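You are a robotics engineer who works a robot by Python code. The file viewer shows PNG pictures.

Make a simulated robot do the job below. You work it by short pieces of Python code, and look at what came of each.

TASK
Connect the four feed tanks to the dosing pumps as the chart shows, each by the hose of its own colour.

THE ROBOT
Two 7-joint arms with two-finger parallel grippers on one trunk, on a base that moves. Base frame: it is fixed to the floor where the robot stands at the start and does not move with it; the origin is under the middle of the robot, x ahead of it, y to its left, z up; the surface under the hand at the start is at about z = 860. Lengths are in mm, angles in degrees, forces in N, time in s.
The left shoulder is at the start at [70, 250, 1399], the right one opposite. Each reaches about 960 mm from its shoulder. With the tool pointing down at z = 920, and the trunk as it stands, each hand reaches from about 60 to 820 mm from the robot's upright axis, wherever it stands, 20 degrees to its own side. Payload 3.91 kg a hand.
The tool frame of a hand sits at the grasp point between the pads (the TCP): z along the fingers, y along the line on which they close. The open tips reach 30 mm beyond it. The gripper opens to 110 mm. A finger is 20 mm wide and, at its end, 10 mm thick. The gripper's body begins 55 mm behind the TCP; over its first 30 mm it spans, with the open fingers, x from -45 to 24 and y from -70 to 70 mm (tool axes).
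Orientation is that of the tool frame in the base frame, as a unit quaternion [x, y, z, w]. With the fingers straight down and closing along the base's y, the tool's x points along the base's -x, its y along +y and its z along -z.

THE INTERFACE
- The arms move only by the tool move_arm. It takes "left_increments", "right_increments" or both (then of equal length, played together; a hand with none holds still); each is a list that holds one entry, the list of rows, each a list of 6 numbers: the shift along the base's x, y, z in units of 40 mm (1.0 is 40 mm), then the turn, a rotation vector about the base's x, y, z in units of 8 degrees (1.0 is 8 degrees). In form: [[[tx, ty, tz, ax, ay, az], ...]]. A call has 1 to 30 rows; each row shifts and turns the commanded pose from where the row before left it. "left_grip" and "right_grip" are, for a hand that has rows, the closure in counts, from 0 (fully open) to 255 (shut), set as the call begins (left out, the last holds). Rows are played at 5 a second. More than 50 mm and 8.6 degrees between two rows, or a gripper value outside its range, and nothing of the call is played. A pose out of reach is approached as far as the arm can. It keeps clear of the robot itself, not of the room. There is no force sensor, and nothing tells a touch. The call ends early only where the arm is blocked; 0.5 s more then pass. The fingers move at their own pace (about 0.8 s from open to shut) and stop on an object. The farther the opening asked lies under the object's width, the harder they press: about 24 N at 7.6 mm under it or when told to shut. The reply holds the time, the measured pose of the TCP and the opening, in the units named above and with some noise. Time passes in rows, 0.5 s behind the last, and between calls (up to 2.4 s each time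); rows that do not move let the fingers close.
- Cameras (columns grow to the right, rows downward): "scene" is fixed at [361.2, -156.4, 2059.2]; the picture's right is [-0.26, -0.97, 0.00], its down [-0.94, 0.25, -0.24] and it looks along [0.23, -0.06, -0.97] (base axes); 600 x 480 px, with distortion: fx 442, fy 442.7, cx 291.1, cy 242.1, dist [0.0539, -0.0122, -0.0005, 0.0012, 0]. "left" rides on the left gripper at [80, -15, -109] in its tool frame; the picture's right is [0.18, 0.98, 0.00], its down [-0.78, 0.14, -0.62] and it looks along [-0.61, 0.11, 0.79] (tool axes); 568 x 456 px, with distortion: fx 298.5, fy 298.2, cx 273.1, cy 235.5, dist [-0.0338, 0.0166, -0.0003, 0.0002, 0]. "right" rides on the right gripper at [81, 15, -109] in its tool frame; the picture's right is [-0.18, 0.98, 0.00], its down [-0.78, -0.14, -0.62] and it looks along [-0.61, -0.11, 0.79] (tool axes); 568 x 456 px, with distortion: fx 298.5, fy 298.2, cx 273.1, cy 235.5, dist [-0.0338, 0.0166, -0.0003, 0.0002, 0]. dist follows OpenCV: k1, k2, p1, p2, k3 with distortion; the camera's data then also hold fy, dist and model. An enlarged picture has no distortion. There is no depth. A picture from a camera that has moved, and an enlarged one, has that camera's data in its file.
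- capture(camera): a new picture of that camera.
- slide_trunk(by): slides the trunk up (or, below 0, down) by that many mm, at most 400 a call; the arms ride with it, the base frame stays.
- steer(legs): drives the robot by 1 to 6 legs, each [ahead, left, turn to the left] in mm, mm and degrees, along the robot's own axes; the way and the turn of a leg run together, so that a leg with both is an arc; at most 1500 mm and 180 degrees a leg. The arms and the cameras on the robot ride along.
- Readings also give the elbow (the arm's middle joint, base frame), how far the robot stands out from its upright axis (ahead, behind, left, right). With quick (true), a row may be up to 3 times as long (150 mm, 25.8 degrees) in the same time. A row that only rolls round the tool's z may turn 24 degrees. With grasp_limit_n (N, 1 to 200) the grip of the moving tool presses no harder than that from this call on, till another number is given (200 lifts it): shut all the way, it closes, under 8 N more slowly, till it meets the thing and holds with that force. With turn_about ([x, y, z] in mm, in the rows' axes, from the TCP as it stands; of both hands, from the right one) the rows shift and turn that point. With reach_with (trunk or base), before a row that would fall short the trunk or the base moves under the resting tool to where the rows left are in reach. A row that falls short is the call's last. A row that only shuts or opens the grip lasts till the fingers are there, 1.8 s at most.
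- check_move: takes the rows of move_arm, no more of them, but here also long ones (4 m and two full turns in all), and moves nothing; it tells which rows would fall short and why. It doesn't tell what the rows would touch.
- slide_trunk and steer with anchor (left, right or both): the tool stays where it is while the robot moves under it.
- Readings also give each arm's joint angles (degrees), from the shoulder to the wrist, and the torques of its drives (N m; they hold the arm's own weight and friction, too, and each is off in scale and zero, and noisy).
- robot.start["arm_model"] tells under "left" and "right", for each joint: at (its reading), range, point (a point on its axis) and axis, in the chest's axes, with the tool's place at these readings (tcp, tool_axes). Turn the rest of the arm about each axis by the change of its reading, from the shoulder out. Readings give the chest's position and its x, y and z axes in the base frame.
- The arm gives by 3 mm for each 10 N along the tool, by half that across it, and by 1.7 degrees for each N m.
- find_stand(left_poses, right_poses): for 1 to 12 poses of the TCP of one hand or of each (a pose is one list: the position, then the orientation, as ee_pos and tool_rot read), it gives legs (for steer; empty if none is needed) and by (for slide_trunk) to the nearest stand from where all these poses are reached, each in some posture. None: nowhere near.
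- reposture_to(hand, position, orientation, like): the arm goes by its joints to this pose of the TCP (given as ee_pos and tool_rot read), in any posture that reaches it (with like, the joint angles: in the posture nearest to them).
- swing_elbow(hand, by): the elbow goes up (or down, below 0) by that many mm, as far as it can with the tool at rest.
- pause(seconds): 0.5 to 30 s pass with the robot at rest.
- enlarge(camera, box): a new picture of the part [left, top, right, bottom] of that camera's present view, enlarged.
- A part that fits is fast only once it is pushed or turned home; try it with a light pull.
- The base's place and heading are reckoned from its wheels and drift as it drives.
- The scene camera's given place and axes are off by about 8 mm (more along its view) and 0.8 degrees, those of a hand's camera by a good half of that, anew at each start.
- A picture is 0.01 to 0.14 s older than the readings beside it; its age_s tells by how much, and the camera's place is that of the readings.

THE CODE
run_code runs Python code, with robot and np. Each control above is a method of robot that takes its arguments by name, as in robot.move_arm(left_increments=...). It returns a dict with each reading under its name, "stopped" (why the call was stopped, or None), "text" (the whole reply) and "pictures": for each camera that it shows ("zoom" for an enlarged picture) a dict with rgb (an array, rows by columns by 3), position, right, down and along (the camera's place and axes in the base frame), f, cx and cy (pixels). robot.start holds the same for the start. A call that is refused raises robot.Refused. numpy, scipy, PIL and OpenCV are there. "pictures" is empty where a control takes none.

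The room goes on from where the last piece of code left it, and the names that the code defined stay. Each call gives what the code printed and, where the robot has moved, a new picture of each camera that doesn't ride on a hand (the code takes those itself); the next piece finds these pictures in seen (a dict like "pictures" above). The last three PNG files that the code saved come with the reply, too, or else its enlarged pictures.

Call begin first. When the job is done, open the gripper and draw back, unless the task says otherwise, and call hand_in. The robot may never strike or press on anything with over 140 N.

Request:
begin()

```text
The code runs in /workdir/runs/start0.
time_s: 0.0
left_ee_pos: [546.9, 22.7, 1296.1]
left_tool_rot: [-0.001, 1.0, 0.001, -0.001]
left_finger_gap: 110.0
left_joint angles: [95.5, 21.6, -83.5, 99.0, -83.7, 97.6, -101.9]
left_joint torques: [26.45, -1.94, 11.24, -2.01, 0.04, -0.23, -0.24]
left_elbow: [445.5, 380.1, 1439.1]
right_ee_pos: [364.4, -412.6, 1360.5]
right_tool_rot: [0.0, 1.0, 0.001, -0.001]
right_finger_gap: 109.6
right_joint angles: [61.8, 84.0, -31.2, 129.7, -71.6, 115.0, -131.7]
right_joint torques: [9.58, 8.8, 6.64, -2.34, 0.01, -0.01, 0.0]
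right_elbow: [123.8, -645.2, 1386.6]
trunk travel left (down, up): [-834.0, 106.0]
robot x, y, heading: [1.7, -0.6, 0.3]
stands out: [593.0, 290.0, 443.0, 726.0]
chest position: [4.6, -2.0, 1398.2]
chest axes: [[1.0, 0.0, -0.0033], [0.0, 1.0, 0.0014], [0.0033, -0.0014, 1.0]]
at 0 s; pictures: scene
```

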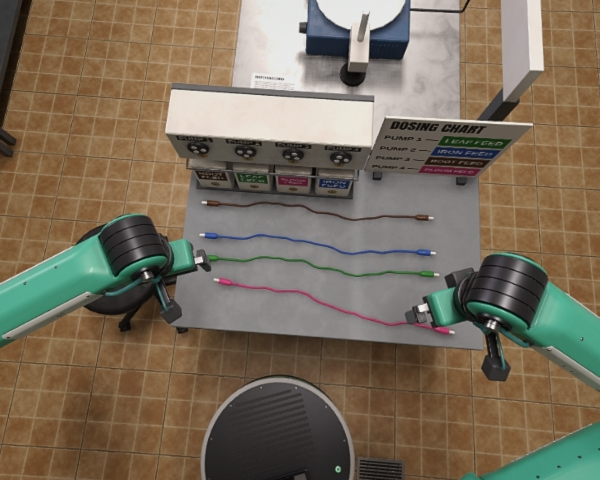

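```python
from PIL import Image
import cv2, json
print(robot.start.keys())
print(json.dumps(robot.start['arm_model']))
def save(p,name):
    Image.fromarray(p['rgb']).save(name)
r=robot.enlarge(camera='scene',box=[360,100,540,200]); save(r['pictures']['zoom'],'a.png')
r=robot.enlarge(camera='scene',box=[160,80,380,230]); save(r['pictures']['zoom'],'b.png')
print({k:v for k,v in r['pictures']['zoom'].items() if k!='rgb'}, r['pictures']['zoom']['rgb'].shape)
r=robot.enlarge(camera='scene',box=[170,170,490,360]); save(r['pictures']['zoom'],'c.png')
print({k:v for k,v in robot.start['pictures']['scene'].items() if k!='rgb'})
```

```text
dict_keys(['stopped', 'text', 'time_s', 'left_ee_pos', 'left_tool_rot', 'left_finger_gap', 'left_joint angles', 'left_joint torques', 'left_elbow', 'right_ee_pos', 'right_tool_rot', 'right_finger_gap', 'right_joint angles', 'right_joint torques', 'right_elbow', 'trunk travel left (down, up)', 'robot x, y, heading', 'stands out', 'chest position', 'chest axes', 'pictures', 'arm_model'])
{"left": {"at": [95.48, 21.58, -83.45, 98.95, -83.7, 97.58, -101.91], "range": [[-66.0, 170.0], [-23.0, 147.0], [-147.0, 147.0], [2.0, 144.0], [-164.0, 164.0], [-115.0, 115.0], [-172.0, 172.0]], "point": [[65.4, 176.4, 0.3], [65.4, 252.0, 0.2], [176.5, 296.2, 11.1], [442.6, 380.7, 39.7], [486.1, 270.3, 58.0], [537.5, 26.3, 91.9], [537.8, 26.2, 36.9]], "axis": [[0.0, -1.0, 0.0014], [-0.0988, 0.0014, 0.9951], [-0.9254, -0.3679, -0.0914], [0.1399, -0.1074, -0.9843], [-0.2041, 0.9696, -0.1348], [0.9784, 0.2066, 0.005], [-0.0055, 0.0019, 1.0]], "slides": [false, false, false, false, false, false, false], "tcp": [538.5, 26.0, -98.1], "tool_axes": [[-1.0, -0.0003, -0.0055], [-0.0003, 1.0, -0.0019], [0.0055, -0.0019, -1.0]]}, "right": {"at": [61.77, 84.04, -31.23, 129.7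, -71.61, 114.98, -131.72], "range": [[-66.0, 170.0], [-23.0, 147.0], [-147.0, 147.0], [2.0, 144.0], [-164.0, 164.0], [-115.0, 115.0], [-172.0, 172.0]], "point": [[65.4, -172.4, 0.8], [65.4, -248.0, 0.9], [76.4, -367.3, -4.8], [119.2, -644.8, -7.8], [202.7, -579.2, 48.3], [353.9, -408.7, 155.0], [354.2, -408.8, 100.0]], "axis": [[0.0, -1.0, 0.0014], [-0.4701, -0.0013, -0.8826], [0.0916, -0.9947, -0.0474], [-0.5069, -0.0875, 0.8575], [0.6009, 0.6774, 0.4244], [-0.7464, 0.6655, -0.0054], [0.0056, -0.0019, -1.0]], "slides": [false, false, false, false, false, false, false], "tcp": [354.9, -409.1, -35.0], "tool_axes": [[-1.0, 0.0, -0.0056], [0.0, 1.0, -0.0019], [0.0056, -0.0019, -1.0]]}}
{'position': array([ 361.2, -156.4, 2059.2]), 'right': array([-0.255 , -0.9669,  0.    ]), 'down': array([-0.9394,  0.2478, -0.2369]), 'along': array([ 0.2291, -0.0604, -0.9715]), 'f': 1209.4, 'cx': 357.4, 'cy': 475.6, 'age_s': 0.055} (479, 600, 3)
{'position': array([ 361.2, -156.4, 2059.2]), 'right': array([-0.255 , -0.9669,  0.    ]), 'down': array([-0.9394,  0.2478, -0.2369]), 'along': array([ 0.2291, -0.0604, -0.9715]), 'f': 442.0, 'cx': 291.1, 'cy': 242.1, 'fy': 442.7, 'dist': array([ 0.0539, -0.0122, -0.0005,  0.0012,  0.    ]), 'model': 'radial', 'age_s': 0.055}
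at 0 s; pictures: a.png, b.png, c.png
```

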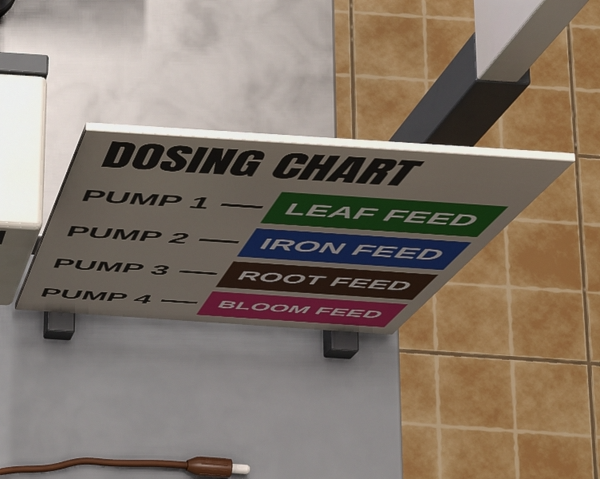

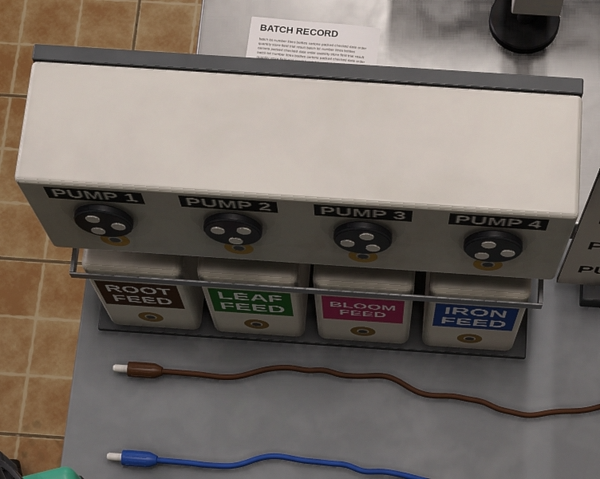

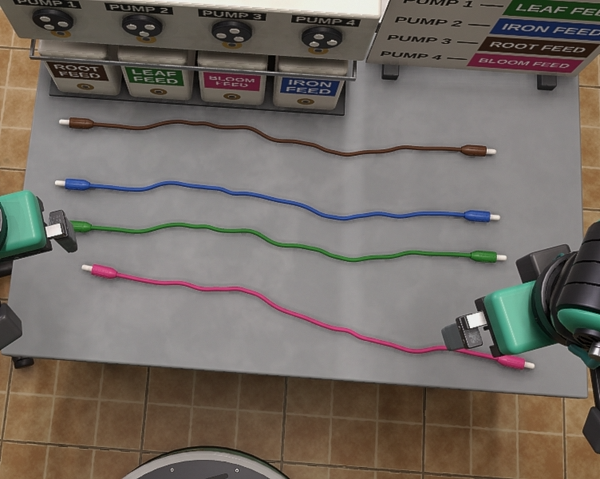

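```python
for c in ['left','right']:
    r=robot.capture(camera=c); save(r['pictures'][c],c+'.png')
    print({k:v for k,v in r['pictures'][c].items() if k!='rgb'})
print(r['text'])
def ray(p,u,v):
    if 'dist' in p:
        K=np.array([[p['f'],0,p['cx']],[0,p.get('fy',p['f']),p['cy']],[0,0,1]])
        xy=cv2.undistortPoints(np.array([[[u,v]]],float),K,np.array(p['dist']))[0,0]
    else:
        xy=[(u-p['cx'])/p['f'],(v-p['cy'])/p['f']]
    d=np.array(p['along'])+xy[0]*np.array(p['right'])+xy[1]*np.array(p['down'])
    return np.array(p['position'],float),d/np.linalg.norm(d)
def onz(p,u,v,z):
    o,d=ray(p,u,v); return o+d*(z-o[2])/d[2]
S=robot.start['pictures']['scene']
for n,uv in dict(brL=(206,202),brR=(428,217),blL=(204,235),blR=(430,252),grL=(210,258),grR=(433,274),pkL=(219,280),pkR=(448,331),t1=(172,326),t2=(480,349),t3=(478,180),u1=(194,191),u2=(353,199)).items():
    print(n,onz(S,*uv,865).round())
```

```text
{'position': array([ 467.7,    7.9, 1406.5]), 'right': array([-0.1802,  0.9836,  0.0014]), 'down': array([0.7763, 0.1413, 0.6143]), 'along': array([ 0.6041,  0.1117, -0.7891]), 'f': 298.5, 'cx': 273.1, 'cy': 235.5, 'fy': 298.2, 'dist': array([-0.0338,  0.0166, -0.0003,  0.0002,  0.    ]), 'model': 'radial', 'age_s': 0.04}
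{'position': array([ 283. , -399.8, 1467.9]), 'right': array([1.789e-01, 9.839e-01, 3.000e-04]), 'down': array([ 0.776 , -0.1412,  0.6147]), 'along': array([ 0.6049, -0.1098, -0.7887]), 'f': 298.5, 'cx': 273.1, 'cy': 235.5, 'fy': 298.2, 'dist': array([-0.0338,  0.0166, -0.0003,  0.0002,  0.    ]), 'model': 'radial', 'age_s': 0.018}
taken
brL [817. -27. 865.]
brR [ 615. -620.  865.]
blL [724.  -1. 865.]
blR [ 518. -593.  865.]
grL [656.  -3. 865.]
grR [ 458. -580.  865.]
pkL [590. -14. 865.]
pkR [ 305. -568.  865.]
t1 [503. 132. 865.]
t2 [ 242. -632.  865.]
t3 [ 683. -791.  865.]
u1 [858.  -1. 865.]
u2 [ 720. -433.  865.]
at 0 s; pictures: left.png, right.png
```

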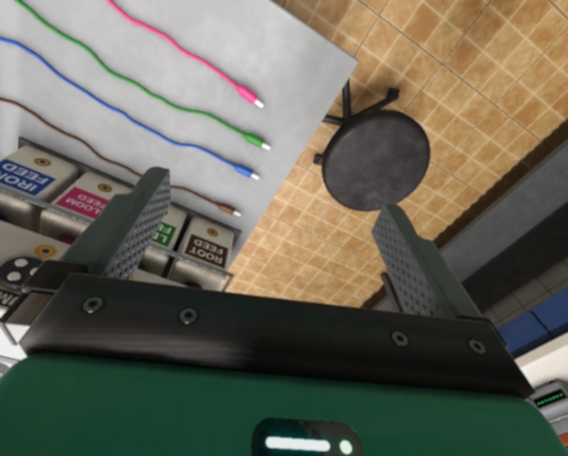

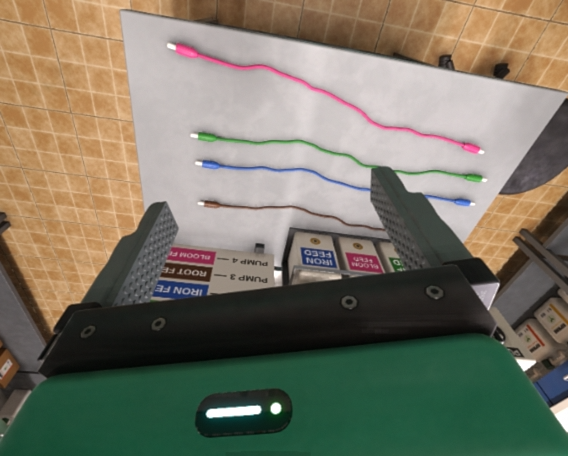

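```python
from scipy.spatial.transform import Rotation as Rot
np.set_printoptions(suppress=True,precision=2,linewidth=160)
ST={}
def upd(r):
    global ST
    if 'left_ee_pos' in r: ST=r
    if r.get('stopped'): print('STOPPED:',r['stopped'])
    return r
upd(robot.start)
r=upd(robot.steer(legs=[[0,0,-19.2],[50,0,0]]))
print(r['text'])
```

```text
time_s: 2.6
left_ee_pos: [572.0, -179.9, 1296.2]
left_tool_rot: [0.169, 0.986, 0.002, -0.002]
left_finger_gap: 110.0
left_joint angles: [95.5, 21.6, -83.4, 99.1, -83.6, 97.7, -101.8]
left_joint torques: [27.04, -1.45, 11.64, -2.05, 0.12, -0.14, -0.22]
left_elbow: [594.6, 191.7, 1437.6]
right_ee_pos: [255.2, -528.7, 1358.9]
right_tool_rot: [0.169, 0.986, 0.002, -0.002]
right_finger_gap: 109.6
right_joint angles: [61.8, 84.1, -31.2, 129.8, -71.4, 114.9, -131.7]
right_joint torques: [10.02, 9.09, 6.88, -2.17, 0.05, -0.06, 0.03]
right_elbow: [-54.4, -667.5, 1386.5]
trunk travel left (down, up): [-834.0, 106.0]
robot x, y, heading: [49.4, -18.8, -19.2]
stands out: [595.0, 290.0, 443.0, 726.0]
chest position: [54.0, -22.5, 1398.6]
chest axes: [[0.9426, -0.334, -0.0052], [0.334, 0.9426, 0.0016], [0.0044, -0.0032, 1.0]]
at 3 s; pictures: scene
```

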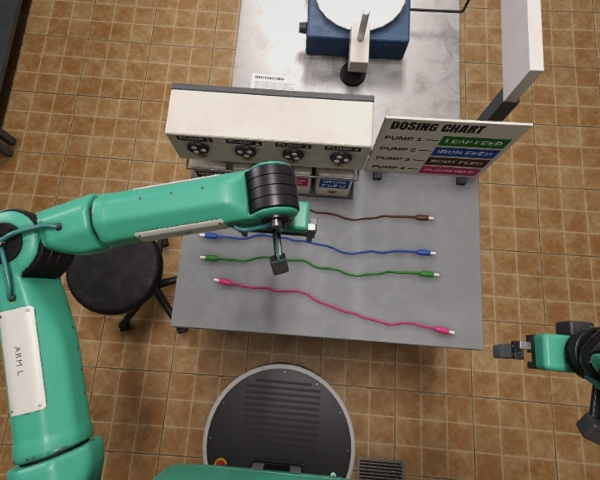

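```python
YAW=-19.0
RW=Rot.from_euler('z',YAW,degrees=True)
def toB(p): return RW.apply(np.array(p,float))
def toW(p): return RW.inv().apply(np.array(p,float))
R0=Rot.from_quat([0,1,0,0])
def ori(yaw=0,pitch=0,roll=0):
    # in W frame. yaw: heading of tool -x; pitch: lean of fingers toward heading; roll about heading
    return Rot.from_euler('z',yaw,degrees=True)*Rot.from_euler('x',roll,degrees=True)*Rot.from_euler('y',-pitch,degrees=True)*R0
def pose(h,st=None):
    st=st or ST
    return toW(st[h+'_ee_pos']), RW.inv()*Rot.from_quat(st[h+'_tool_rot'])
def ypr(R):
    e=(R*R0.inv()).as_euler('ZXY',degrees=True); return np.array([e[0],-e[2],e[1]])
CMD={h:pose(h) for h in ['left','right']}
def rows_to(p0,Ra,wps,step=40,astep=7,nmin=1):
    rows=[]
    for (p1,Rb) in wps:
        p1=np.array(p1,float)
        dp=toB(p1-p0); dr=RW.apply((Rb*Ra.inv()).as_rotvec(degrees=True))
        n=max(nmin,int(np.ceil(np.linalg.norm(dp)/step)),int(np.ceil(np.linalg.norm(dr)/astep)))
        rows+= [list(np.r_[dp/n/40,dr/n/8])]*n
        p0,Ra=p1,Rb
    return rows
def show(h):
    p,R=pose(h); print(h,'W',p.round(1),'ypr',ypr(R).round(1),'gap',ST[h+'_finger_gap'],'q',ST[h+'_joint angles'],'elbow',toW(ST[h+'_elbow']).round(),'t',ST['time_s'])
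def check(h,wps,start=None):
    p0,Ra=start or pose(h)
    rows=rows_to(p0,Ra,wps,step=200,astep=30)
    r=robot.check_move(**{h+'_increments':[rows]}); print(r['text']); return r
def go(h,wps,grip=None,step=40,astep=7,hold=0,quiet=False,meas=False,**kw):
    if isinstance(wps,tuple): wps=[wps]
    p0,Ra=pose(h) if meas else CMD[h]
    rows=rows_to(p0,Ra,wps,step,astep)+[[0]*6]*hold
    for i in range(0,len(rows),30):
        a={h+'_increments':[[list(map(float,x)) for x in rows[i:i+30]]]}
        if grip is not None: a[h+'_grip']=int(grip)
        r=upd(robot.move_arm(**a,**kw))
        if r.get('stopped'):
            print(r['text']); CMD[h]=pose(h); show(h); return False
    CMD[h]=(np.array(wps[-1][0],float),wps[-1][1])
    if not quiet: show(h)
    return True
PICS={}
def cap(c,name=None,rot=True,fn=None):
    r=robot.capture(camera=c); p=r['pictures'][c]
    if name: PICS[name]=p
    Image.fromarray(p['rgb']).save(fn or (name or c)+'.png'); return p
def zoom(c,box,name):
    r=robot.enlarge(camera=c,box=[int(b) for b in box]); p=r['pictures']['zoom']; PICS[name]=p
    Image.fromarray(p['rgb']).save(name+'.png'); return p
show('left');show('right')
check('left',[([520,100,1130],ori(0,45))])
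```

```text
left W [ 599.4   16.1 1296.2] ypr [-0.5 -0.3  0.2] gap 110.0 q [95.5, 21.6, -83.4, 99.1, -83.6, 97.7, -101.8] elbow [ 500.  375. 1438.] t 2.6
right W [ 413.4 -416.8 1358.9] ypr [-0.5 -0.3  0.2] gap 109.6 q [61.8, 84.1, -31.2, 129.8, -71.4, 114.9, -131.7] elbow [ 166. -649. 1386.] t 2.6
every row is in reach
at 3 s; pictures: scene
```

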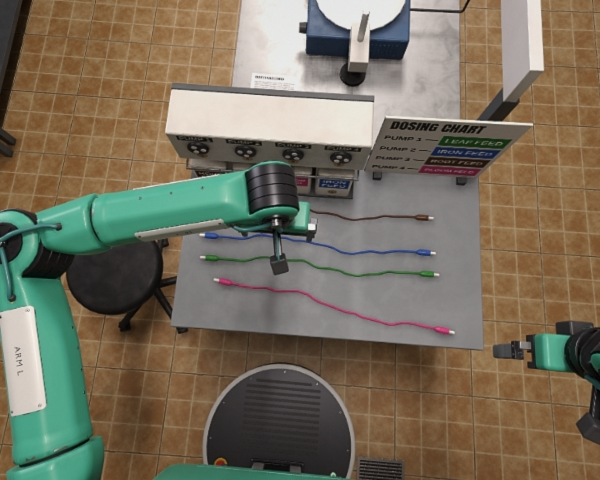

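```python
go('left',([560,100,1130],ori(0,50)))
p=cap('left','v1')
Image.fromarray(p['rgb'][::-1,::-1]).resize((1136,912),Image.LANCZOS).save('v1.png')
```

```text
left W [ 556.1  102.2 1131. ] ypr [-0.1 50.  -0. ] gap 110.0 q [81.9, 35.0, -109.4, 132.1, -160.5, 90.1, -73.0] elbow [ 461.  458. 1345.] t 5.3
at 5 s; pictures: scene, v1.png
```

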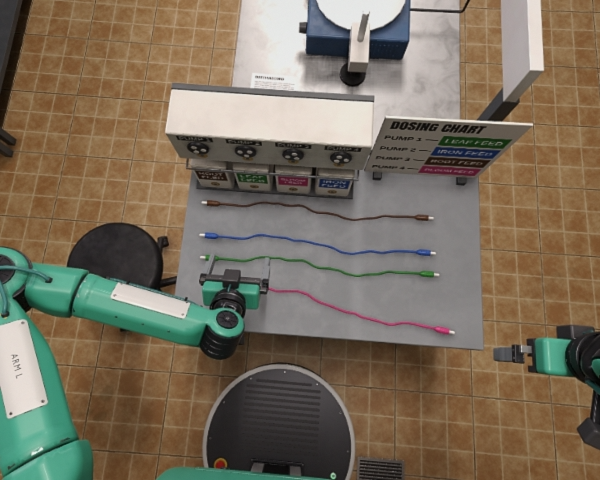

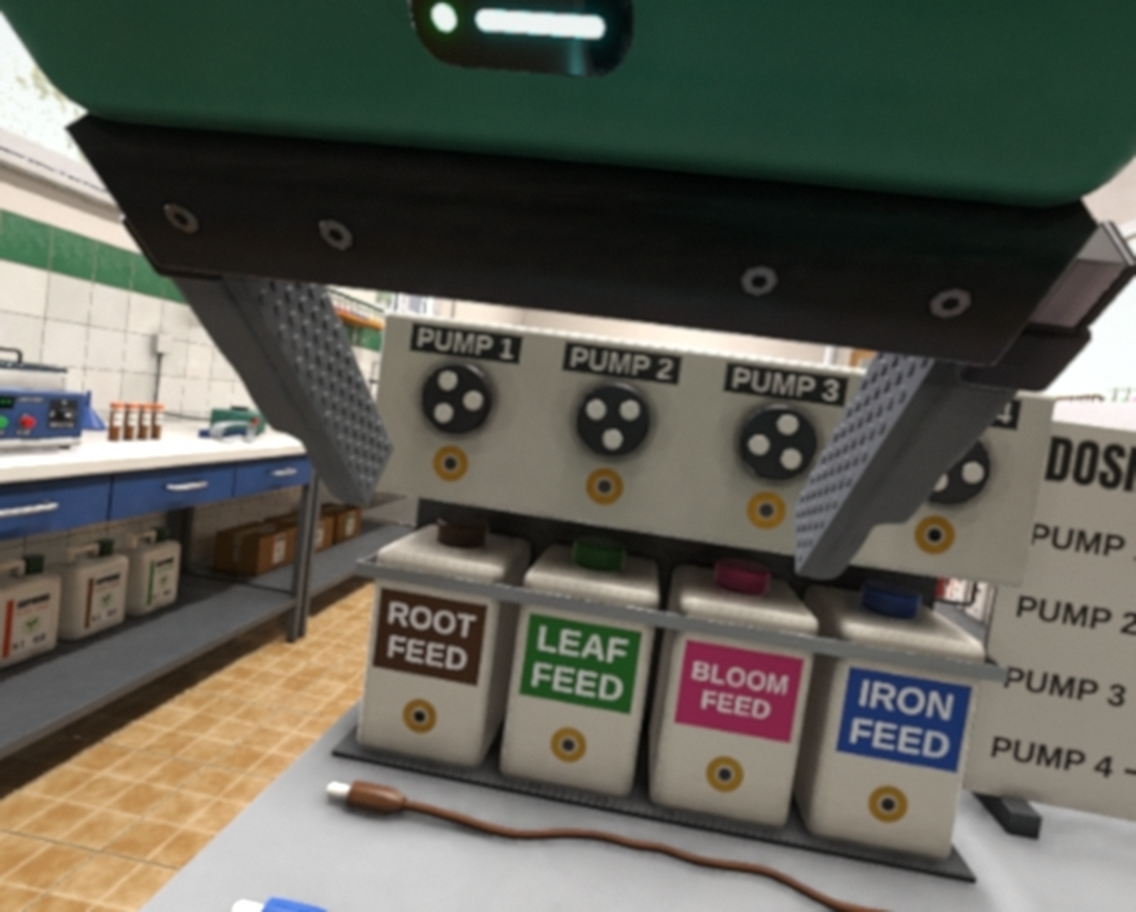

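```python
def flip(name,scale=1):
    im=Image.fromarray(PICS[name]['rgb'][::-1,::-1].copy())
    if scale!=1: im=im.resize((im.width*scale,im.height*scale),Image.LANCZOS)
    im.save(name+'.png')
zoom('left',[310,30,430,130],'z1'); flip('z1')
zoom('left',[220,190,310,270],'z2'); flip('z2')
zoom('scene',[190,190,260,246],'z3')
for i in range(4):
    r=robot.capture(camera='left'); print(r.keys(), r['pictures']['left']['position'], r['pictures']['left']['along'])
```

```text
dict_keys(['stopped', 'text', 'taken', 'pictures']) [ 427.9  -52.7 1140.8] [ 0.97 -0.22 -0.04]
dict_keys(['stopped', 'text', 'taken', 'pictures']) [ 427.9  -52.7 1140.8] [ 0.97 -0.22 -0.04]
dict_keys(['stopped', 'text', 'taken', 'pictures']) [ 427.9  -52.7 1140.8] [ 0.97 -0.22 -0.04]
dict_keys(['stopped', 'text', 'taken', 'pictures']) [ 427.9  -52.7 1140.8] [ 0.97 -0.22 -0.04]
at 5 s; pictures: z1.png, z2.png, z3.png
```

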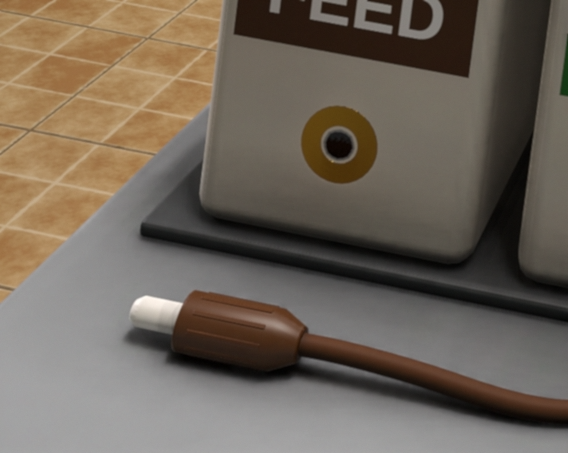

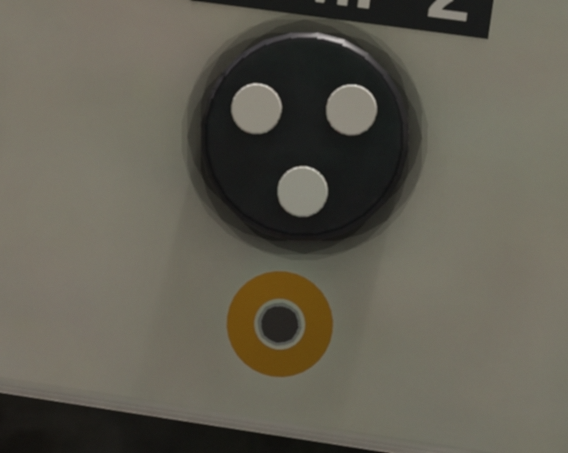

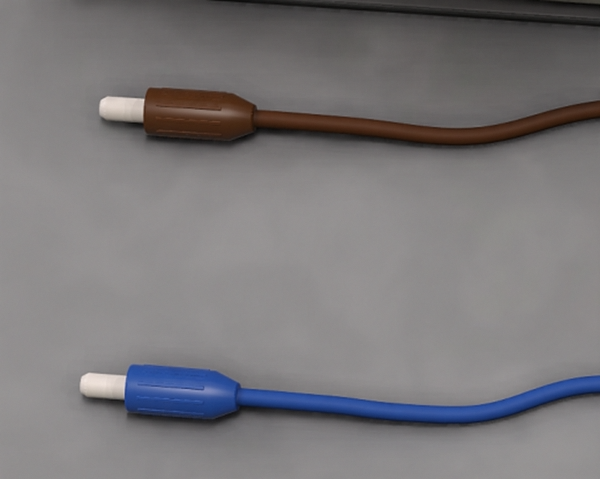

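```python
def proj(p,Pw):
    P=np.atleast_2d(toB(Pw))-np.array(p['position'])
    x=P@np.array(p['right']);y=P@np.array(p['down']);z=P@np.array(p['along'])
    x=x/z;y=y/z
    if 'dist' in p:
        k1,k2,p1,p2,k3=p['dist']; r2=x*x+y*y; f=1+k1*r2+k2*r2*r2+k3*r2**3
        x,y=x*f+2*p1*x*y+p2*(r2+2*x*x), y*f+p1*(r2+2*y*y)+2*p2*x*y
    o=np.c_[p['cx']+p['f']*x,p['cy']+p.get('fy',p['f'])*y]
    return o[0] if np.ndim(Pw)==1 else o
def rayW(p,u,v):
    o,d=ray(p,u,v); return toW(o),toW(d)
def tri(obs):
    A=np.zeros((3,3));b=np.zeros(3);rs=[]
    for p,(u,v) in obs:
        o,d=rayW(p,u,v);M=np.eye(3)-np.outer(d,d);A+=M;b+=M@o;rs.append((o,M))
    X=np.linalg.solve(A,b); return X,[np.linalg.norm(M@(X-o)) for o,M in rs]
v1=PICS['v1']
uvf=dict(P1=(450,463),P2=(604,486),P3=(766,510),P4=(934,535),T1=(419,715),T2=(568,744),T3=(724,774),T4=(887,803))
b={'position':S['position'],'right':S['right'],'down':S['down'],'along':S['along'],'f':1209.4,'cx':357.4,'cy':475.6}
uvb=dict(P1=(116,240),P2=(239,248),P3=(363,257),P4=(487,264),T1=(151,317),T2=(256,324),T3=(363,332),T4=(470,339))
PORT={}
for k,(u,v) in uvf.items():
    X,e=tri([(v1,(567.5-u/2,455.5-v/2)),(b,uvb[k])]); PORT[k]=X; print(k,X,np.round(e,1))
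r=upd(robot.pause(seconds=0.5)); show('left'); print(r['text'])
```

```text
P1 [ 818.1   217.46 1094.55] [7.7 7.7]
P2 [ 820.71  111.03 1094.13] [7.4 7.4]
P3 [ 822.23    3.42 1093.93] [7.1 7.1]
P4 [ 824.95 -104.55 1093.63] [6.3 6.3]
T1 [817.09 216.76 915.9 ] [7.6 7.6]
T2 [820.35 110.93 913.53] [7.3 7.3]
T3 [822.66   3.13 911.28] [7.7 7.7]
T4 [ 825.12 -105.37  910.42] [7.8 7.8]
left W [ 556.3  102.2 1130.9] ypr [-0.1 50.  -0. ] gap 110.0 q [81.9, 35.0, -109.4, 132.0, -160.5, 90.1, -73.0] elbow [ 461.  458. 1345.] t 5.8
time_s: 5.8
left_ee_pos: [559.3, -84.5, 1130.9]
left_tool_rot: [0.15, 0.894, -0.07, 0.417]
left_finger_gap: 110.0
left_joint angles: [81.9, 35.0, -109.4, 132.0, -160.5, 90.1, -73.0]
left_joint torques: [20.95, -1.23, 9.42, 1.54, -0.63, 0.02, -0.2]
left_elbow: [585.0, 282.6, 1345.1]
right_ee_pos: [252.4, -527.6, 1360.3]
right_tool_rot: [0.169, 0.986, 0.002, -0.001]
right_finger_gap: 109.6
right_joint angles: [61.7, 84.1, -31.3, 129.6, -71.6, 114.9, -131.8]
right_joint torques: [9.6, 8.75, 6.7, -2.18, 0.04, 0.0, 0.0]
right_elbow: [-52.1, -669.6, 1389.8]
trunk travel left (down, up): [-834.0, 106.0]
robot x, y, heading: [49.0, -18.6, -19.2]
stands out: [535.0, 290.0, 540.0, 726.0]
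chest position: [50.8, -18.0, 1400.1]
chest axes: [[0.9425, -0.3342, -0.0029], [0.3342, 0.9425, 0.0011], [0.0024, -0.002, 1.0]]
at 6 s; pictures: scene
```

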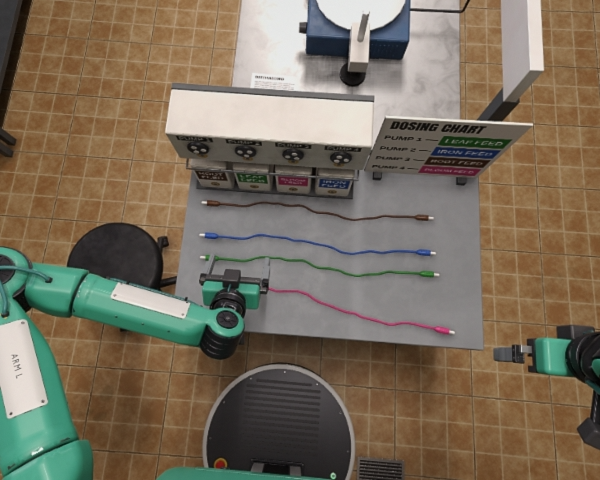

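```python
def ringmask(rgb):
    f=rgb.astype(float); s=f.sum(2)+1e-6
    return (f[...,0]-f[...,2])/s
def find_ring(c,Pw,p=None,name=None,rad=24):
    # zoom around the predicted port, fit the outer ellipse of the brass ring; returns (pic, uv of centre, ellipse)
    uv=proj(p,Pw); dist=np.linalg.norm(toW(p['position'])-Pw)
    hw=max(47,298*rad/dist*1.3); hh=hw*0.8
    if not(15<uv[0]<553 and 15<uv[1]<300): return None
    l=np.clip(uv[0]-hw,0,568-2*hw); t=np.clip(uv[1]-hh,0,456-2*hh)
    r=robot.enlarge(camera=c,box=[int(l),int(t),int(l+2*hw),int(t+2*hh)]); z=r['pictures']['zoom']
    if name: PICS[name]=z
    return fit_ring(z,Pw)
def fit_ring(z,Pw):
    hsv=cv2.cvtColor(cv2.GaussianBlur(z['rgb'],(0,0),1.0),cv2.COLOR_RGB2HSV)
    m=((hsv[...,0]>12)&(hsv[...,0]<30)&(hsv[...,1]>120)&(hsv[...,2]>35)).astype(np.uint8)
    cs,_=cv2.findContours(m,cv2.RETR_EXTERNAL,cv2.CHAIN_APPROX_NONE)
    u0=proj(z,Pw); dist=np.linalg.norm(toW(z['position'])-Pw); R=z['f']*13/dist
    best=None
    for c_ in cs:
        if len(c_)<40: continue
        e=cv2.fitEllipse(c_); a=cv2.contourArea(c_); ea=np.pi*e[1][0]*e[1][1]/4
        if not(0.7*R<max(e[1])/2<1.9*R) or abs(a/ea-1)>0.015: continue
        # residual
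        pts=c_[:,0,:]-np.array(e[0]); an=np.radians(e[2]); q=pts@np.array([[np.cos(an),-np.sin(an)],[np.sin(an),np.cos(an)]])
        res=(np.hypot(q[:,0]/(e[1][0]/2),q[:,1]/(e[1][1]/2))-1)
        if res.std()>0.02: continue
        d=np.hypot(*(np.array(e[0])-u0))
        if best is None or d<best[0]: best=(d,e,c_[:,0,:].astype(float))
    if best is None: return None
    # back-project the outline on the face plane, fit a circle there, reproject its centre
    o=toW(z['position']); pts=best[2]
    D=toW(np.array(z['along'])+np.outer((pts[:,0]-z['cx'])/z['f'],z['right'])+np.outer((pts[:,1]-z['cy'])/z['f'],z['down']))
    Q=o+D*((Pw[0]-o[0])/D[:,0])[:,None]
    A=np.c_[2*Q[:,1],2*Q[:,2],np.ones(len(Q))]; s=np.linalg.lstsq(A,Q[:,1]**2+Q[:,2]**2,rcond=None)[0]
    C=np.array([Pw[0],s[0],s[1]]); rr=np.sqrt(s[2]+s[0]**2+s[1]**2)
    zz={k:v for k,v in z.items() if k!='rgb'}
    return zz,proj(z,C),C,rr
OBS=[]
def survey(h,keys=None):
    p=cap(h,fn='tmp.png'); out=[]
    for k in keys or PORT:
        f=find_ring(h,PORT[k],p)
        if f is None: continue
        OBS.append(dict(h=h,k=k,pic=f[0],uv=f[1],pose=pose(h),r=f[3],view=ST['time_s'])); out.append((k,f[2].round(1).tolist(),round(f[3],2)))
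    print(out)
survey('left')
for wp in [([680,170,1100],ori(0,50)),([680,170,980],ori(0,40)),([680,0,980],ori(0,40))]:
    if go('left',wp,hold=2): survey('left')
```

```text
[('P1', [818.1, 225.7, 1095.0], np.float64(12.49)), ('P2', [820.7, 118.6, 1095.0], np.float64(12.51)), ('P3', [822.2, 10.9, 1095.1], np.float64(12.52)), ('P4', [824.9, -97.6, 1095.0], np.float64(12.53)), ('T1', [817.1, 224.7, 915.0], np.float64(12.31)), ('T2', [820.4, 118.2, 914.0], np.float64(12.35)), ('T3', [822.7, 10.9, 913.5], np.float64(12.39)), ('T4', [825.1, -97.1, 912.9], np.float64(12.42))]
left W [ 676.4  173.3 1101.1] ypr [-0.1 50.  -0. ] gap 110.0 q [84.1, 42.9, -111.2, 115.3, -159.8, 66.8, -81.8] elbow [ 428.  504. 1362.] t 7.8
[('P1', [818.1, 224.6, 1092.6], np.float64(12.39)), ('P2', [820.7, 118.4, 1092.6], np.float64(12.41)), ('P3', [822.2, 11.8, 1092.7], np.float64(12.43)), ('T1', [817.1, 223.9, 915.1], np.float64(12.2)), ('T2', [820.4, 118.6, 913.8], np.float64(12.3))]
left W [675.  170.3 981.2] ypr [ 0.1 40.3 -0.2] gap 110.0 q [76.0, 37.6, -114.3, 103.1, -157.6, 58.4, -81.6] elbow [ 440.  473. 1309.] t 9.1
[('T1', [817.1, 223.9, 912.5], np.float64(12.19)), ('T2', [820.4, 118.9, 911.6], np.float64(12.25)), ('T3', [822.7, 12.8, 911.1], np.float64(12.28))]
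left W [676.2   1.9 981.4] ypr [ 0.1 40.3 -0.2] gap 110.0 q [72.9, 16.1, -109.8, 92.6, -152.9, 68.8, -79.0] elbow [ 492.  339. 1276.] t 11.5
[('T1', [817.1, 219.6, 910.9], np.float64(12.37)), ('T2', [820.4, 114.1, 910.0], np.float64(12.38)), ('T3', [822.7, 7.2, 909.5], np.float64(12.49))]
at 12 s; pictures: scene, tmp.png
```

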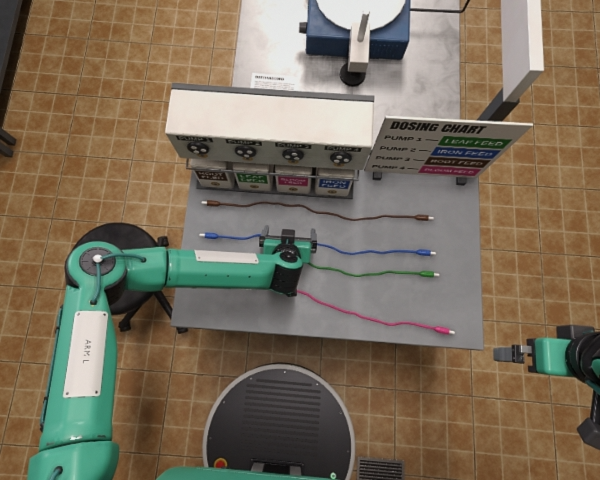

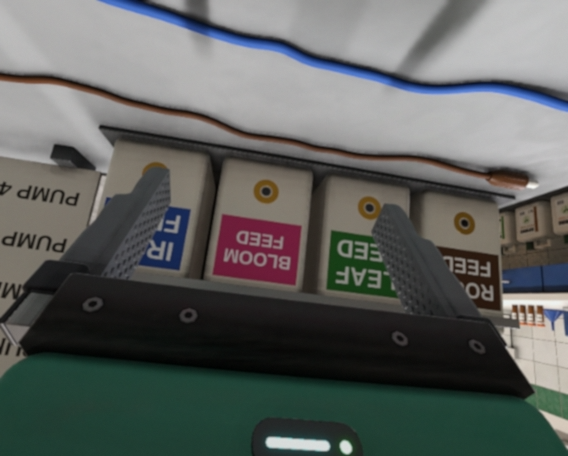

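```python
for wp in [([660,20,1020],ori(25,40,0)),([660,60,1040],ori(-30,40,0)),([660,60,1120],ori(-20,50,25)),([660,60,1120],ori(10,50,-25)),([660,-30,1120],ori(0,55,0)),([640,80,1150],ori(0,20,0)),([620,200,1130],ori(-35,35,0))]:
    if go('left',wp,hold=3): survey('left')
    else: break
```

```text
left W [ 658.3   24.4 1021.5] ypr [24.8 40.1 -0.2] gap 110.0 q [72.8, 14.4, -103.8, 94.9, -146.1, 90.2, -64.1] elbow [ 496.  325. 1278.] t 13.0
[('T1', [817.1, 218.2, 912.8], np.float64(12.27)), ('T2', [820.4, 113.4, 911.2], np.float64(12.41)), ('T3', [822.7, 6.7, 910.2], np.float64(12.47)), ('T4', [825.1, -100.7, 909.1], np.float64(12.55))]
left W [ 659.8   64.  1042.9] ypr [-30.2  40.1  -0. ] gap 110.0 q [83.9, 33.2, -115.1, 107.2, -148.3, 44.7, -104.7] elbow [ 466.  450. 1352.] t 15.3
[('T1', [817.1, 222.3, 914.4], np.float64(12.25)), ('T2', [820.4, 117.4, 913.6], np.float64(12.27)), ('T3', [822.7, 11.2, 913.3], np.float64(12.25)), ('T4', [825.1, -95.8, 912.9], np.float64(12.24))]
left W [ 658.8   64.2 1119.5] ypr [-20.4  49.9  24.9] gap 110.0 q [89.4, 26.1, -116.3, 114.8, -159.0, 77.4, -100.9] elbow [ 494.  407. 1383.] t 17.1
[('P1', [818.1, 222.3, 1094.6], np.float64(12.45)), ('P2', [820.7, 116.2, 1094.7], np.float64(12.48)), ('P3', [822.2, 9.1, 1095.0], np.float64(12.49)), ('P4', [824.9, -99.3, 1095.2], np.float64(12.51)), ('T3', [822.7, 9.0, 914.7], np.float64(12.33)), ('T4', [825.1, -98.7, 913.9], np.float64(12.36))]
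left W [ 658.9   61.8 1122.2] ypr [  9.8  50.3 -24.8] gap 110.0 q [82.4, 32.0, -107.7, 116.2, -163.5, 71.5, -51.7] elbow [ 469.  441. 1343.] t 20.4
[('P1', [818.1, 223.4, 1092.2], np.float64(12.51)), ('P2', [820.7, 116.7, 1092.0], np.float64(12.56)), ('P3', [822.2, 9.2, 1092.0], np.float64(12.53)), ('P4', [824.9, -98.9, 1091.7], np.float64(12.57)), ('T1', [817.1, 222.3, 912.6], np.float64(12.36)), ('T2', [820.4, 116.4, 911.2], np.float64(12.43))]
left W [ 657.8  -26.7 1121.5] ypr [-0.2 55.2  0. ] gap 110.0 q [87.5, 13.2, -112.8, 106.6, -155.2, 82.6, -68.8] elbow [ 516.  319. 1372.] t 22.1
[('P1', [818.1, 220.5, 1093.8], np.float64(12.48)), ('P3', [822.2, 7.5, 1094.4], np.float64(12.53)), ('P4', [824.9, -100.2, 1094.6], np.float64(12.57)), ('T1', [817.1, 217.8, 915.2], np.float64(12.32)), ('T2', [820.4, 113.2, 914.1], np.float64(12.39))]
left W [ 636.8   82.3 1150.3] ypr [-0.3 20.3  0.1] gap 110.0 q [94.0, 30.6, -105.0, 109.5, -112.0, 73.6, -95.8] elbow [ 479.  434. 1414.] t 23.9
[('P1', [818.1, 221.9, 1099.6], np.float64(12.28)), ('P2', [820.7, 116.6, 1098.6], np.float64(12.33)), ('P3', [822.2, 10.5, 1098.0], np.float64(12.35)), ('T1', [817.1, 221.3, 923.8], np.float64(11.99)), ('T2', [820.4, 117.0, 921.2], np.float64(12.04)), ('T3', [822.7, 11.5, 919.6], np.float64(12.08)), ('T4', [825.1, -95.1, 917.9], np.float64(12.13))]
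left W [ 618.4  202.3 1129.5] ypr [-35.2  35.   -0.1] gap 110.0 q [94.1, 57.4, -113.6, 120.5, -123.1, 42.6, -136.8] elbow [ 357.  574. 1406.] t 25.7
[('P2', [820.7, 124.8, 1095.9], np.float64(12.25)), ('P3', [822.2, 18.9, 1096.3], np.float64(12.19)), ('P4', [824.9, -88.3, 1096.4], np.float64(12.1)), ('T1', [817.1, 230.2, 919.7], np.float64(12.03)), ('T2', [820.4, 124.9, 918.6], np.float64(12.04)), ('T3', [822.7, 19.0, 918.1], np.float64(11.98)), ('T4', [825.1, -87.6, 917.6], np.float64(11.95))]
at 26 s; pictures: scene, tmp.png
```

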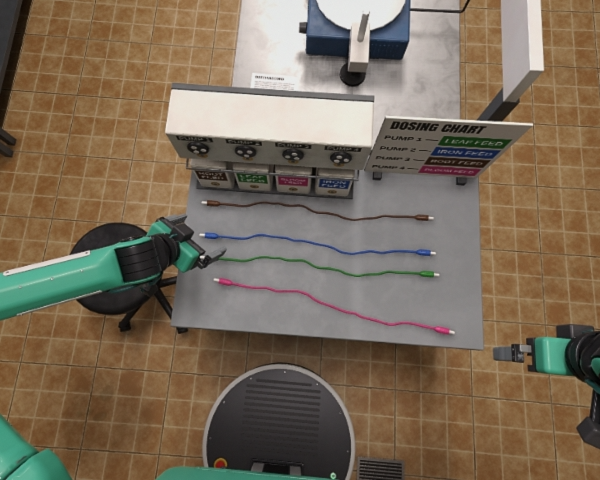

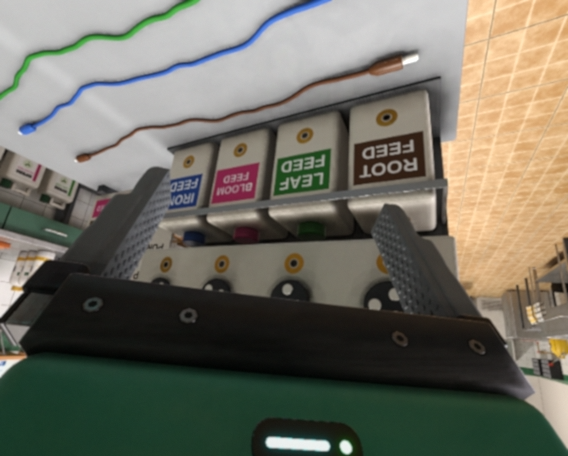

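```python
go('left',([560,340,1150],ori(0,35,0)))
check('right',[([500,-250,1250],ori(0,30)),([560,-50,1130],ori(0,50))])
for wp in [[([500,-250,1250],ori(0,30)),([560,-50,1130],ori(0,50))],([680,-80,1100],ori(0,50)),([680,-90,980],ori(0,40)),([680,50,980],ori(0,40)),([660,20,1020],ori(-20,40,0)),([660,0,1040],ori(30,40,0)),([660,0,1120],ori(20,50,-25)),([660,0,1120],ori(-10,50,25)),([660,60,1120],ori(0,55,0)),([640,0,1150],ori(0,20,0)),([620,-150,1130],ori(35,35,0))]:
    if go('right',wp,hold=3): survey('right')
    else: break
```

```text
left W [ 560.   341.2 1151.8] ypr [-0.2 35.1 -0.3] gap 110.0 q [93.0, 77.1, -110.3, 132.2, -135.0, 60.1, -110.4] elbow [ 236.  633. 1395.] t 28.1
every row is in reach
right W [ 557.3  -48.1 1132. ] ypr [-0.2 50.2  0.1] gap 109.6 q [70.5, 26.5, -96.7, 127.0, -162.9, 97.9, -81.3] elbow [ 462. -416. 1273.] t 32.5
[('P1', [818.1, 203.8, 1090.9], np.float64(12.14)), ('P3', [822.2, -4.4, 1090.1], np.float64(12.34)), ('P4', [824.9, -111.0, 1089.6], np.float64(12.48)), ('T1', [817.1, 203.2, 915.2], np.float64(12.08)), ('T2', [820.4, 100.6, 912.7], np.float64(12.21)), ('T3', [822.7, -4.3, 910.8], np.float64(12.3)), ('T4', [825.1, -110.9, 908.9], np.float64(12.43))]
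right W [ 677.   -77.3 1101.9] ypr [-0.2 50.3  0.1] gap 109.6 q [75.5, 29.6, -99.9, 110.1, -159.7, 77.4, -85.5] elbow [ 460. -435. 1306.] t 33.9
[('P2', [820.7, 98.2, 1089.8], np.float64(12.04)), ('P4', [824.9, -108.6, 1089.4], np.float64(12.3)), ('T3', [822.7, -4.3, 913.9], np.float64(12.13)), ('T4', [825.1, -108.7, 911.7], np.float64(12.27))]
right W [675.2 -89.4 981. ] ypr [-0.4 40.4 -0.2] gap 109.6 q [67.9, 27.6, -103.1, 98.5, -157.5, 67.4, -86.8] elbow [ 452. -424. 1255.] t 35.4
[('T2', [820.4, 97.1, 908.0], np.float64(12.0)), ('T4', [825.1, -109.8, 905.5], np.float64(12.33))]
right W [680.4  52.7 983.8] ypr [-0.5 40.4 -0.2] gap 109.6 q [67.1, 8.9, -101.4, 85.6, -154.6, 73.0, -85.6] elbow [ 484. -296. 1236.] t 37.2
[('T1', [817.1, 206.3, 910.0], np.float64(11.91)), ('T2', [820.4, 104.8, 908.5], np.float64(12.09)), ('T3', [822.7, 0.4, 907.4], np.float64(12.25))]
right W [ 659.1   20.7 1022.2] ypr [-20.1  40.2  -0. ] gap 109.6 q [69.1, 8.8, -99.7, 90.1, -149.9, 90.1, -70.8] elbow [ 488. -297. 1253.] t 38.4
[('T2', [820.4, 103.9, 909.3], np.float64(12.15)), ('T3', [822.7, -0.8, 907.7], np.float64(12.27)), ('T4', [825.1, -108.2, 906.1], np.float64(12.4))]
right W [ 657.8    1.7 1040.5] ypr [29.8 40.2 -0.2] gap 109.6 q [78.4, 24.3, -108.3, 102.4, -147.6, 51.1, -106.5] elbow [ 481. -401. 1316.] t 40.7
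[('T1', [817.1, 200.6, 913.4], np.float64(11.74)), ('T2', [820.4, 101.1, 911.2], np.float64(11.99)), ('T3', [822.7, -1.7, 909.5], np.float64(12.18)), ('T4', [825.1, -106.9, 907.8], np.float64(12.38))]
right W [ 657.9    0.4 1120.2] ypr [ 19.9  50.  -24.9] gap 109.6 q [85.6, 16.4, -111.2, 108.4, -156.8, 81.6, -102.7] elbow [ 507. -352. 1364.] t 42.4
[('P2', [820.7, 101.1, 1091.8], np.float64(12.1)), ('P3', [822.2, -2.3, 1091.4], np.float64(12.17)), ('P4', [824.9, -107.5, 1090.9], np.float64(12.38)), ('T1', [817.1, 200.6, 920.5], np.float64(11.78)), ('T2', [820.4, 100.7, 917.6], np.float64(11.96)), ('T3', [822.7, -2.1, 915.3], np.float64(12.13))]
right W [ 657.2   -0.3 1121.5] ypr [-10.5  50.1  24.7] gap 109.6 q [74.5, 22.7, -98.4, 110.4, -164.0, 77.6, -57.6] elbow [ 480. -390. 1295.] t 44.8
[('P1', [818.1, 204.8, 1087.9], np.float64(12.03)), ('P2', [820.7, 102.9, 1087.2], np.float64(12.17)), ('P3', [822.2, -1.2, 1086.7], np.float64(12.24)), ('P4', [824.9, -107.4, 1086.0], np.float64(12.39)), ('T3', [822.7, -1.1, 908.7], np.float64(12.28)), ('T4', [825.1, -107.6, 906.3], np.float64(12.42))]
right W [ 659.5   62.1 1122.1] ypr [ 0.  55.  -0.3] gap 109.6 q [83.3, 8.2, -108.5, 101.4, -156.0, 84.4, -72.6] elbow [ 514. -295. 1348.] t 46.5
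[('P1', [818.1, 208.3, 1090.2], np.float64(12.01)), ('P2', [820.7, 105.9, 1090.0], np.float64(12.16)), ('P3', [822.2, 1.2, 1089.8], np.float64(12.3)), ('T3', [822.7, 1.2, 912.3], np.float64(12.27)), ('T4', [825.1, -105.8, 910.0], np.float64(12.42))]
right W [ 638.3    2.7 1150.8] ypr [-0.1 20.1 -0.1] gap 109.6 q [86.9, 18.1, -96.8, 101.2, -114.9, 81.1, -94.0] elbow [ 502. -361. 1380.] t 48.3
[('P1', [818.1, 203.8, 1093.7], np.float64(11.97)), ('T1', [817.1, 202.0, 921.3], np.float64(11.81)), ('T2', [820.4, 100.9, 917.8], np.float64(11.96)), ('T3', [822.7, -2.9, 915.3], np.float64(12.11)), ('T4', [825.1, -108.9, 912.7], np.float64(12.24))]
right W [ 619.2 -147.7 1131.7] ypr [34.9 35.2 -0.4] gap 109.6 q [85.2, 49.6, -102.9, 119.5, -127.5, 50.6, -132.0] elbow [ 388. -544. 1372.] t 50.3
[('P2', [820.7, 92.2, 1091.0], np.float64(11.92)), ('P3', [822.2, -9.7, 1090.6], np.float64(12.11)), ('P4', [824.9, -112.8, 1089.9], np.float64(12.3)), ('T2', [820.4, 91.3, 916.5], np.float64(11.83)), ('T3', [822.7, -10.0, 914.2], np.float64(12.03)), ('T4', [825.1, -113.3, 911.6], np.float64(12.21))]
at 50 s; pictures: scene, tmp.png
```

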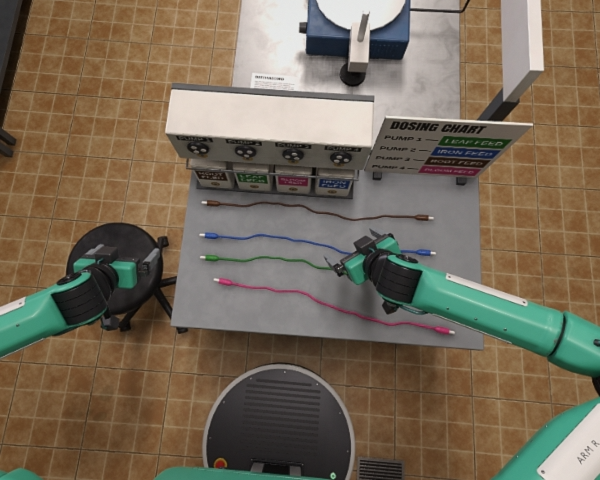

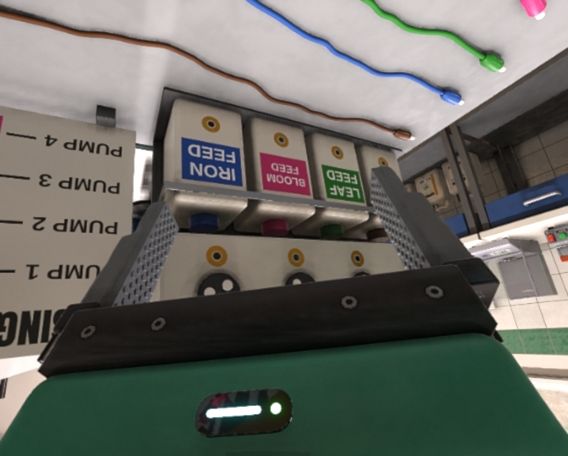

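```python
from scipy.optimize import least_squares
KEYS=list(PORT)
def camM(p):
    M=np.c_[p['right'],p['down'],p['along']]; U,_,Vt=np.linalg.svd(M); return U@Vt
def corr(p,c):
    M=camM(p); q=dict(p); q['position']=np.array(p['position'])+M@c[:3]
    M2=M@Rot.from_rotvec(c[3:6],degrees=True).as_matrix()
    q['right'],q['down'],q['along']=M2.T; return q
def resid(x,obs,perhand=False):
    C={'left':x[:6],'right':x[6:12]}; P=x[12:36].reshape(8,3); out=[]
    for o in obs:
        q=corr(o['pic'],C[o['h']]); X=P[KEYS.index(o['k'])]
        if perhand and o['h']=='right': X=X+x[36:39]
        d=np.linalg.norm(toW(q['position'])-X)
        out+=list((proj(q,X)-o['uv'])/q['f']*d)
    out+=list(x[:3]/20)+list(x[6:9]/20)+list(x[3:6]/2)+list(x[9:12]/2)
    return np.array(out)
x0=np.r_[np.zeros(12),np.array([PORT[k] for k in KEYS]).ravel()]
s=least_squares(resid,x0,args=(OBS,)); x=s.x
print(x[:6],x[6:12]); print(x[12:36].reshape(8,3)); rs=s.fun[:-12].reshape(-1,2); print('rms',rs.std(0))
for v in sorted(set(o['view'] for o in OBS)):
    i=[j for j,o in enumerate(OBS) if o['view']==v]; print(v,OBS[i[0]]['h'],rs[i].mean(0),rs[i].std(0))
s2=least_squares(resid,np.r_[x,0,0,0],args=(OBS,True)); x2=s2.x
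print(x2[:6],x2[6:12],x2[36:]); print(x2[12:36].reshape(8,3)); print(s2.fun[:-12].std())
for h in ['left','right']:
    s3=least_squares(resid,x,args=([o for o in OBS if o['h']==h],)); print(h,s3.x[:12]); print(s3.x[12:].reshape(8,3), s3.fun[:-12].std())
```

```text
[-1.36 -1.86  2.55  0.56 -0.51  0.03] [ 2.73  0.45 -5.54  0.14  0.52 -0.11]
[[ 832.19  223.55 1088.23]
 [ 831.17  113.52 1088.3 ]
 [ 831.46    3.7  1088.5 ]
 [ 831.51 -105.91 1088.72]
 [ 831.34  222.96  902.65]
 [ 831.02  113.12  903.08]
 [ 831.43    3.56  902.94]
 [ 831.75 -106.03  902.98]]
rms [0.6  0.69]
5.8 left [ 0.01 -0.41] [0.28 0.15]
7.8 left [0.49 0.63] [0.1  0.18]
9.1 left [ 0.16 -0.57] [0.28 0.17]
11.5 left [-0.37  0.77] [0.56 0.09]
13.0 left [-0.61  0.37] [0.03 0.06]
15.3 left [0.88 0.26] [0.13 0.07]
17.1 left [-0.13  0.47] [0.43 0.39]
20.4 left [ 0.46 -0.25] [0.34 0.23]
22.1 left [ 0.16 -1.46] [0.38 0.24]
23.9 left [-0.06 -0.37] [0.12 0.29]
25.7 left [-0.88  0.87] [0.19 0.2 ]
32.5 right [-0.08 -0.09] [0.26 0.09]
33.9 right [-1.3  -0.91] [0.25 0.33]
35.4 right [-0.89  0.24] [0.13 0.05]
37.2 right [-0.06 -0.73] [0.31 0.08]
38.4 right [ 0.16 -0.36] [0.08 0.12]
40.7 right [-0.58  0.59] [0.42 0.04]
42.4 right [0.6  0.92] [0.14 0.19]
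44.8 right [0.91 0.36] [0.39 0.24]
46.5 right [-0.07 -0.28] [0.24 0.25]
48.3 right [ 0.31 -1.05] [0.19 0.41]
50.3 right [-0.19  0.66] [0.13 0.14]
[-0.74 -1.14  2.52  0.58 -0.52  0.03] [ 2.1   0.16 -5.13  0.16  0.51 -0.11] [ 0.39 -1.37 -1.16]
[[ 831.66  223.99 1088.85]
 [ 831.04  114.18 1088.92]
 [ 831.35    4.39 1089.1 ]
 [ 831.39 -105.19 1089.31]
 [ 831.09  223.48  903.36]
 [ 830.85  113.77  903.72]
 [ 831.29    4.25  903.6 ]
 [ 831.59 -105.33  903.62]]
0.6188306958179768
left [-0.62 -1.22  2.12  0.58 -0.51  0.02  0.    0.   -0.    0.    0.    0.  ]
[[ 830.99  224.11 1089.01]
 [ 832.04  114.35 1088.69]
 [ 831.47    4.4  1089.11]
 [ 832.88 -106.09 1089.17]
 [ 830.93  223.7   903.09]
 [ 831.11  113.92  903.25]
 [ 831.58    4.22  903.07]
 [ 832.25 -105.87  902.8 ]] 0.5812693174331747
right [ 0.    0.    0.    0.    0.    0.    1.83  0.4  -4.57  0.16  0.57 -0.13]
[[ 833.3   223.03 1087.36]
 [ 829.97  112.02 1088.06]
 [ 830.91    2.99 1088.1 ]
 [ 830.68 -106.09 1088.37]
 [ 831.28  221.92  902.67]
 [ 830.54  112.05  903.27]
 [ 831.12    2.86  903.4 ]
 [ 831.99 -106.41  903.14]] 0.5930915997756918
at 50 s; pictures: none, as the robot has not moved
```

```python
CAL={'left':x[:6].copy(),'right':x[6:12].copy()}
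TS=[223.3,113.4,3.6,-106.1]
for i in range(4):
    PORT['P%d'%(i+1)]=np.array([831.3,TS[i],1088.4]); PORT['T%d'%(i+1)]=np.array([831.3,TS[i],903.0])
def cap(c,name=None,fn=None,flipit=True,scale=2):
    r=robot.capture(camera=c); p=r['pictures'][c]
    if c in CAL: p=corr(p,CAL[c])
    p['pose']={h:pose(h) for h in ['left','right']}
    if name: PICS[name]=p
    if name or fn:
        im=Image.fromarray(p['rgb']); im=im.resize((im.width*scale,im.height*scale),Image.LANCZOS); im.save(fn or name+'.png')
    return p
def zoom(c,box,name=None,savef=True):
    r=robot.enlarge(camera=c,box=[int(b) for b in box]); p=r['pictures']['zoom']
    if c in CAL: p=corr(p,CAL[c])
    p['pose']={h:pose(h) for h in ['left','right']}
    if name:
        PICS[name]=p
        if savef: Image.fromarray(p['rgb']).save(name+'.png')
    return p
def zoomat(c,Pw,rad=40,name=None,p=None,savef=True):
    p=p or cap(c); uv=proj(p,np.array(Pw,float)); dist=np.linalg.norm(toW(p['position'])-Pw)
    H,W_=p['rgb'].shape[:2]
    hw=min(W_/2-1,max(W_/12,p['f']*rad/dist)); hh=hw*H/W_
    l=np.clip(uv[0]-hw,0,W_-2*hw); t=np.clip(uv[1]-hh,0,H-2*hh)
    return zoom(c,[l,t,l+2*hw,t+2*hh],name,savef)
def onzW(p,u,v,z):
    o,d=rayW(p,u,v); return o+d*(z-o[2])/d[2]
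go('right',([640,-390,1060],ori(0,-5,0)),hold=3)
go('left',([660,230,1060],ori(0,-5,0)),hold=3)
cap('left','l1');cap('right','r1')
```

```text
right W [ 636.1 -388.1 1061.2] ypr [ 0.3 -4.7 -0.1] gap 109.6 q [88.3, 55.8, -109.3, 91.7, -88.9, 73.1, -145.3] elbow [ 359. -575. 1384.] t 53.2
left W [ 658.1  236.7 1060.1] ypr [ 0.1 -4.6 -0.3] gap 110.0 q [87.4, 41.7, -108.2, 91.9, -89.0, 72.6, -129.6] elbow [ 437.  498. 1380.] t 55.9
at 56 s; pictures: scene, l1.png, r1.png
```

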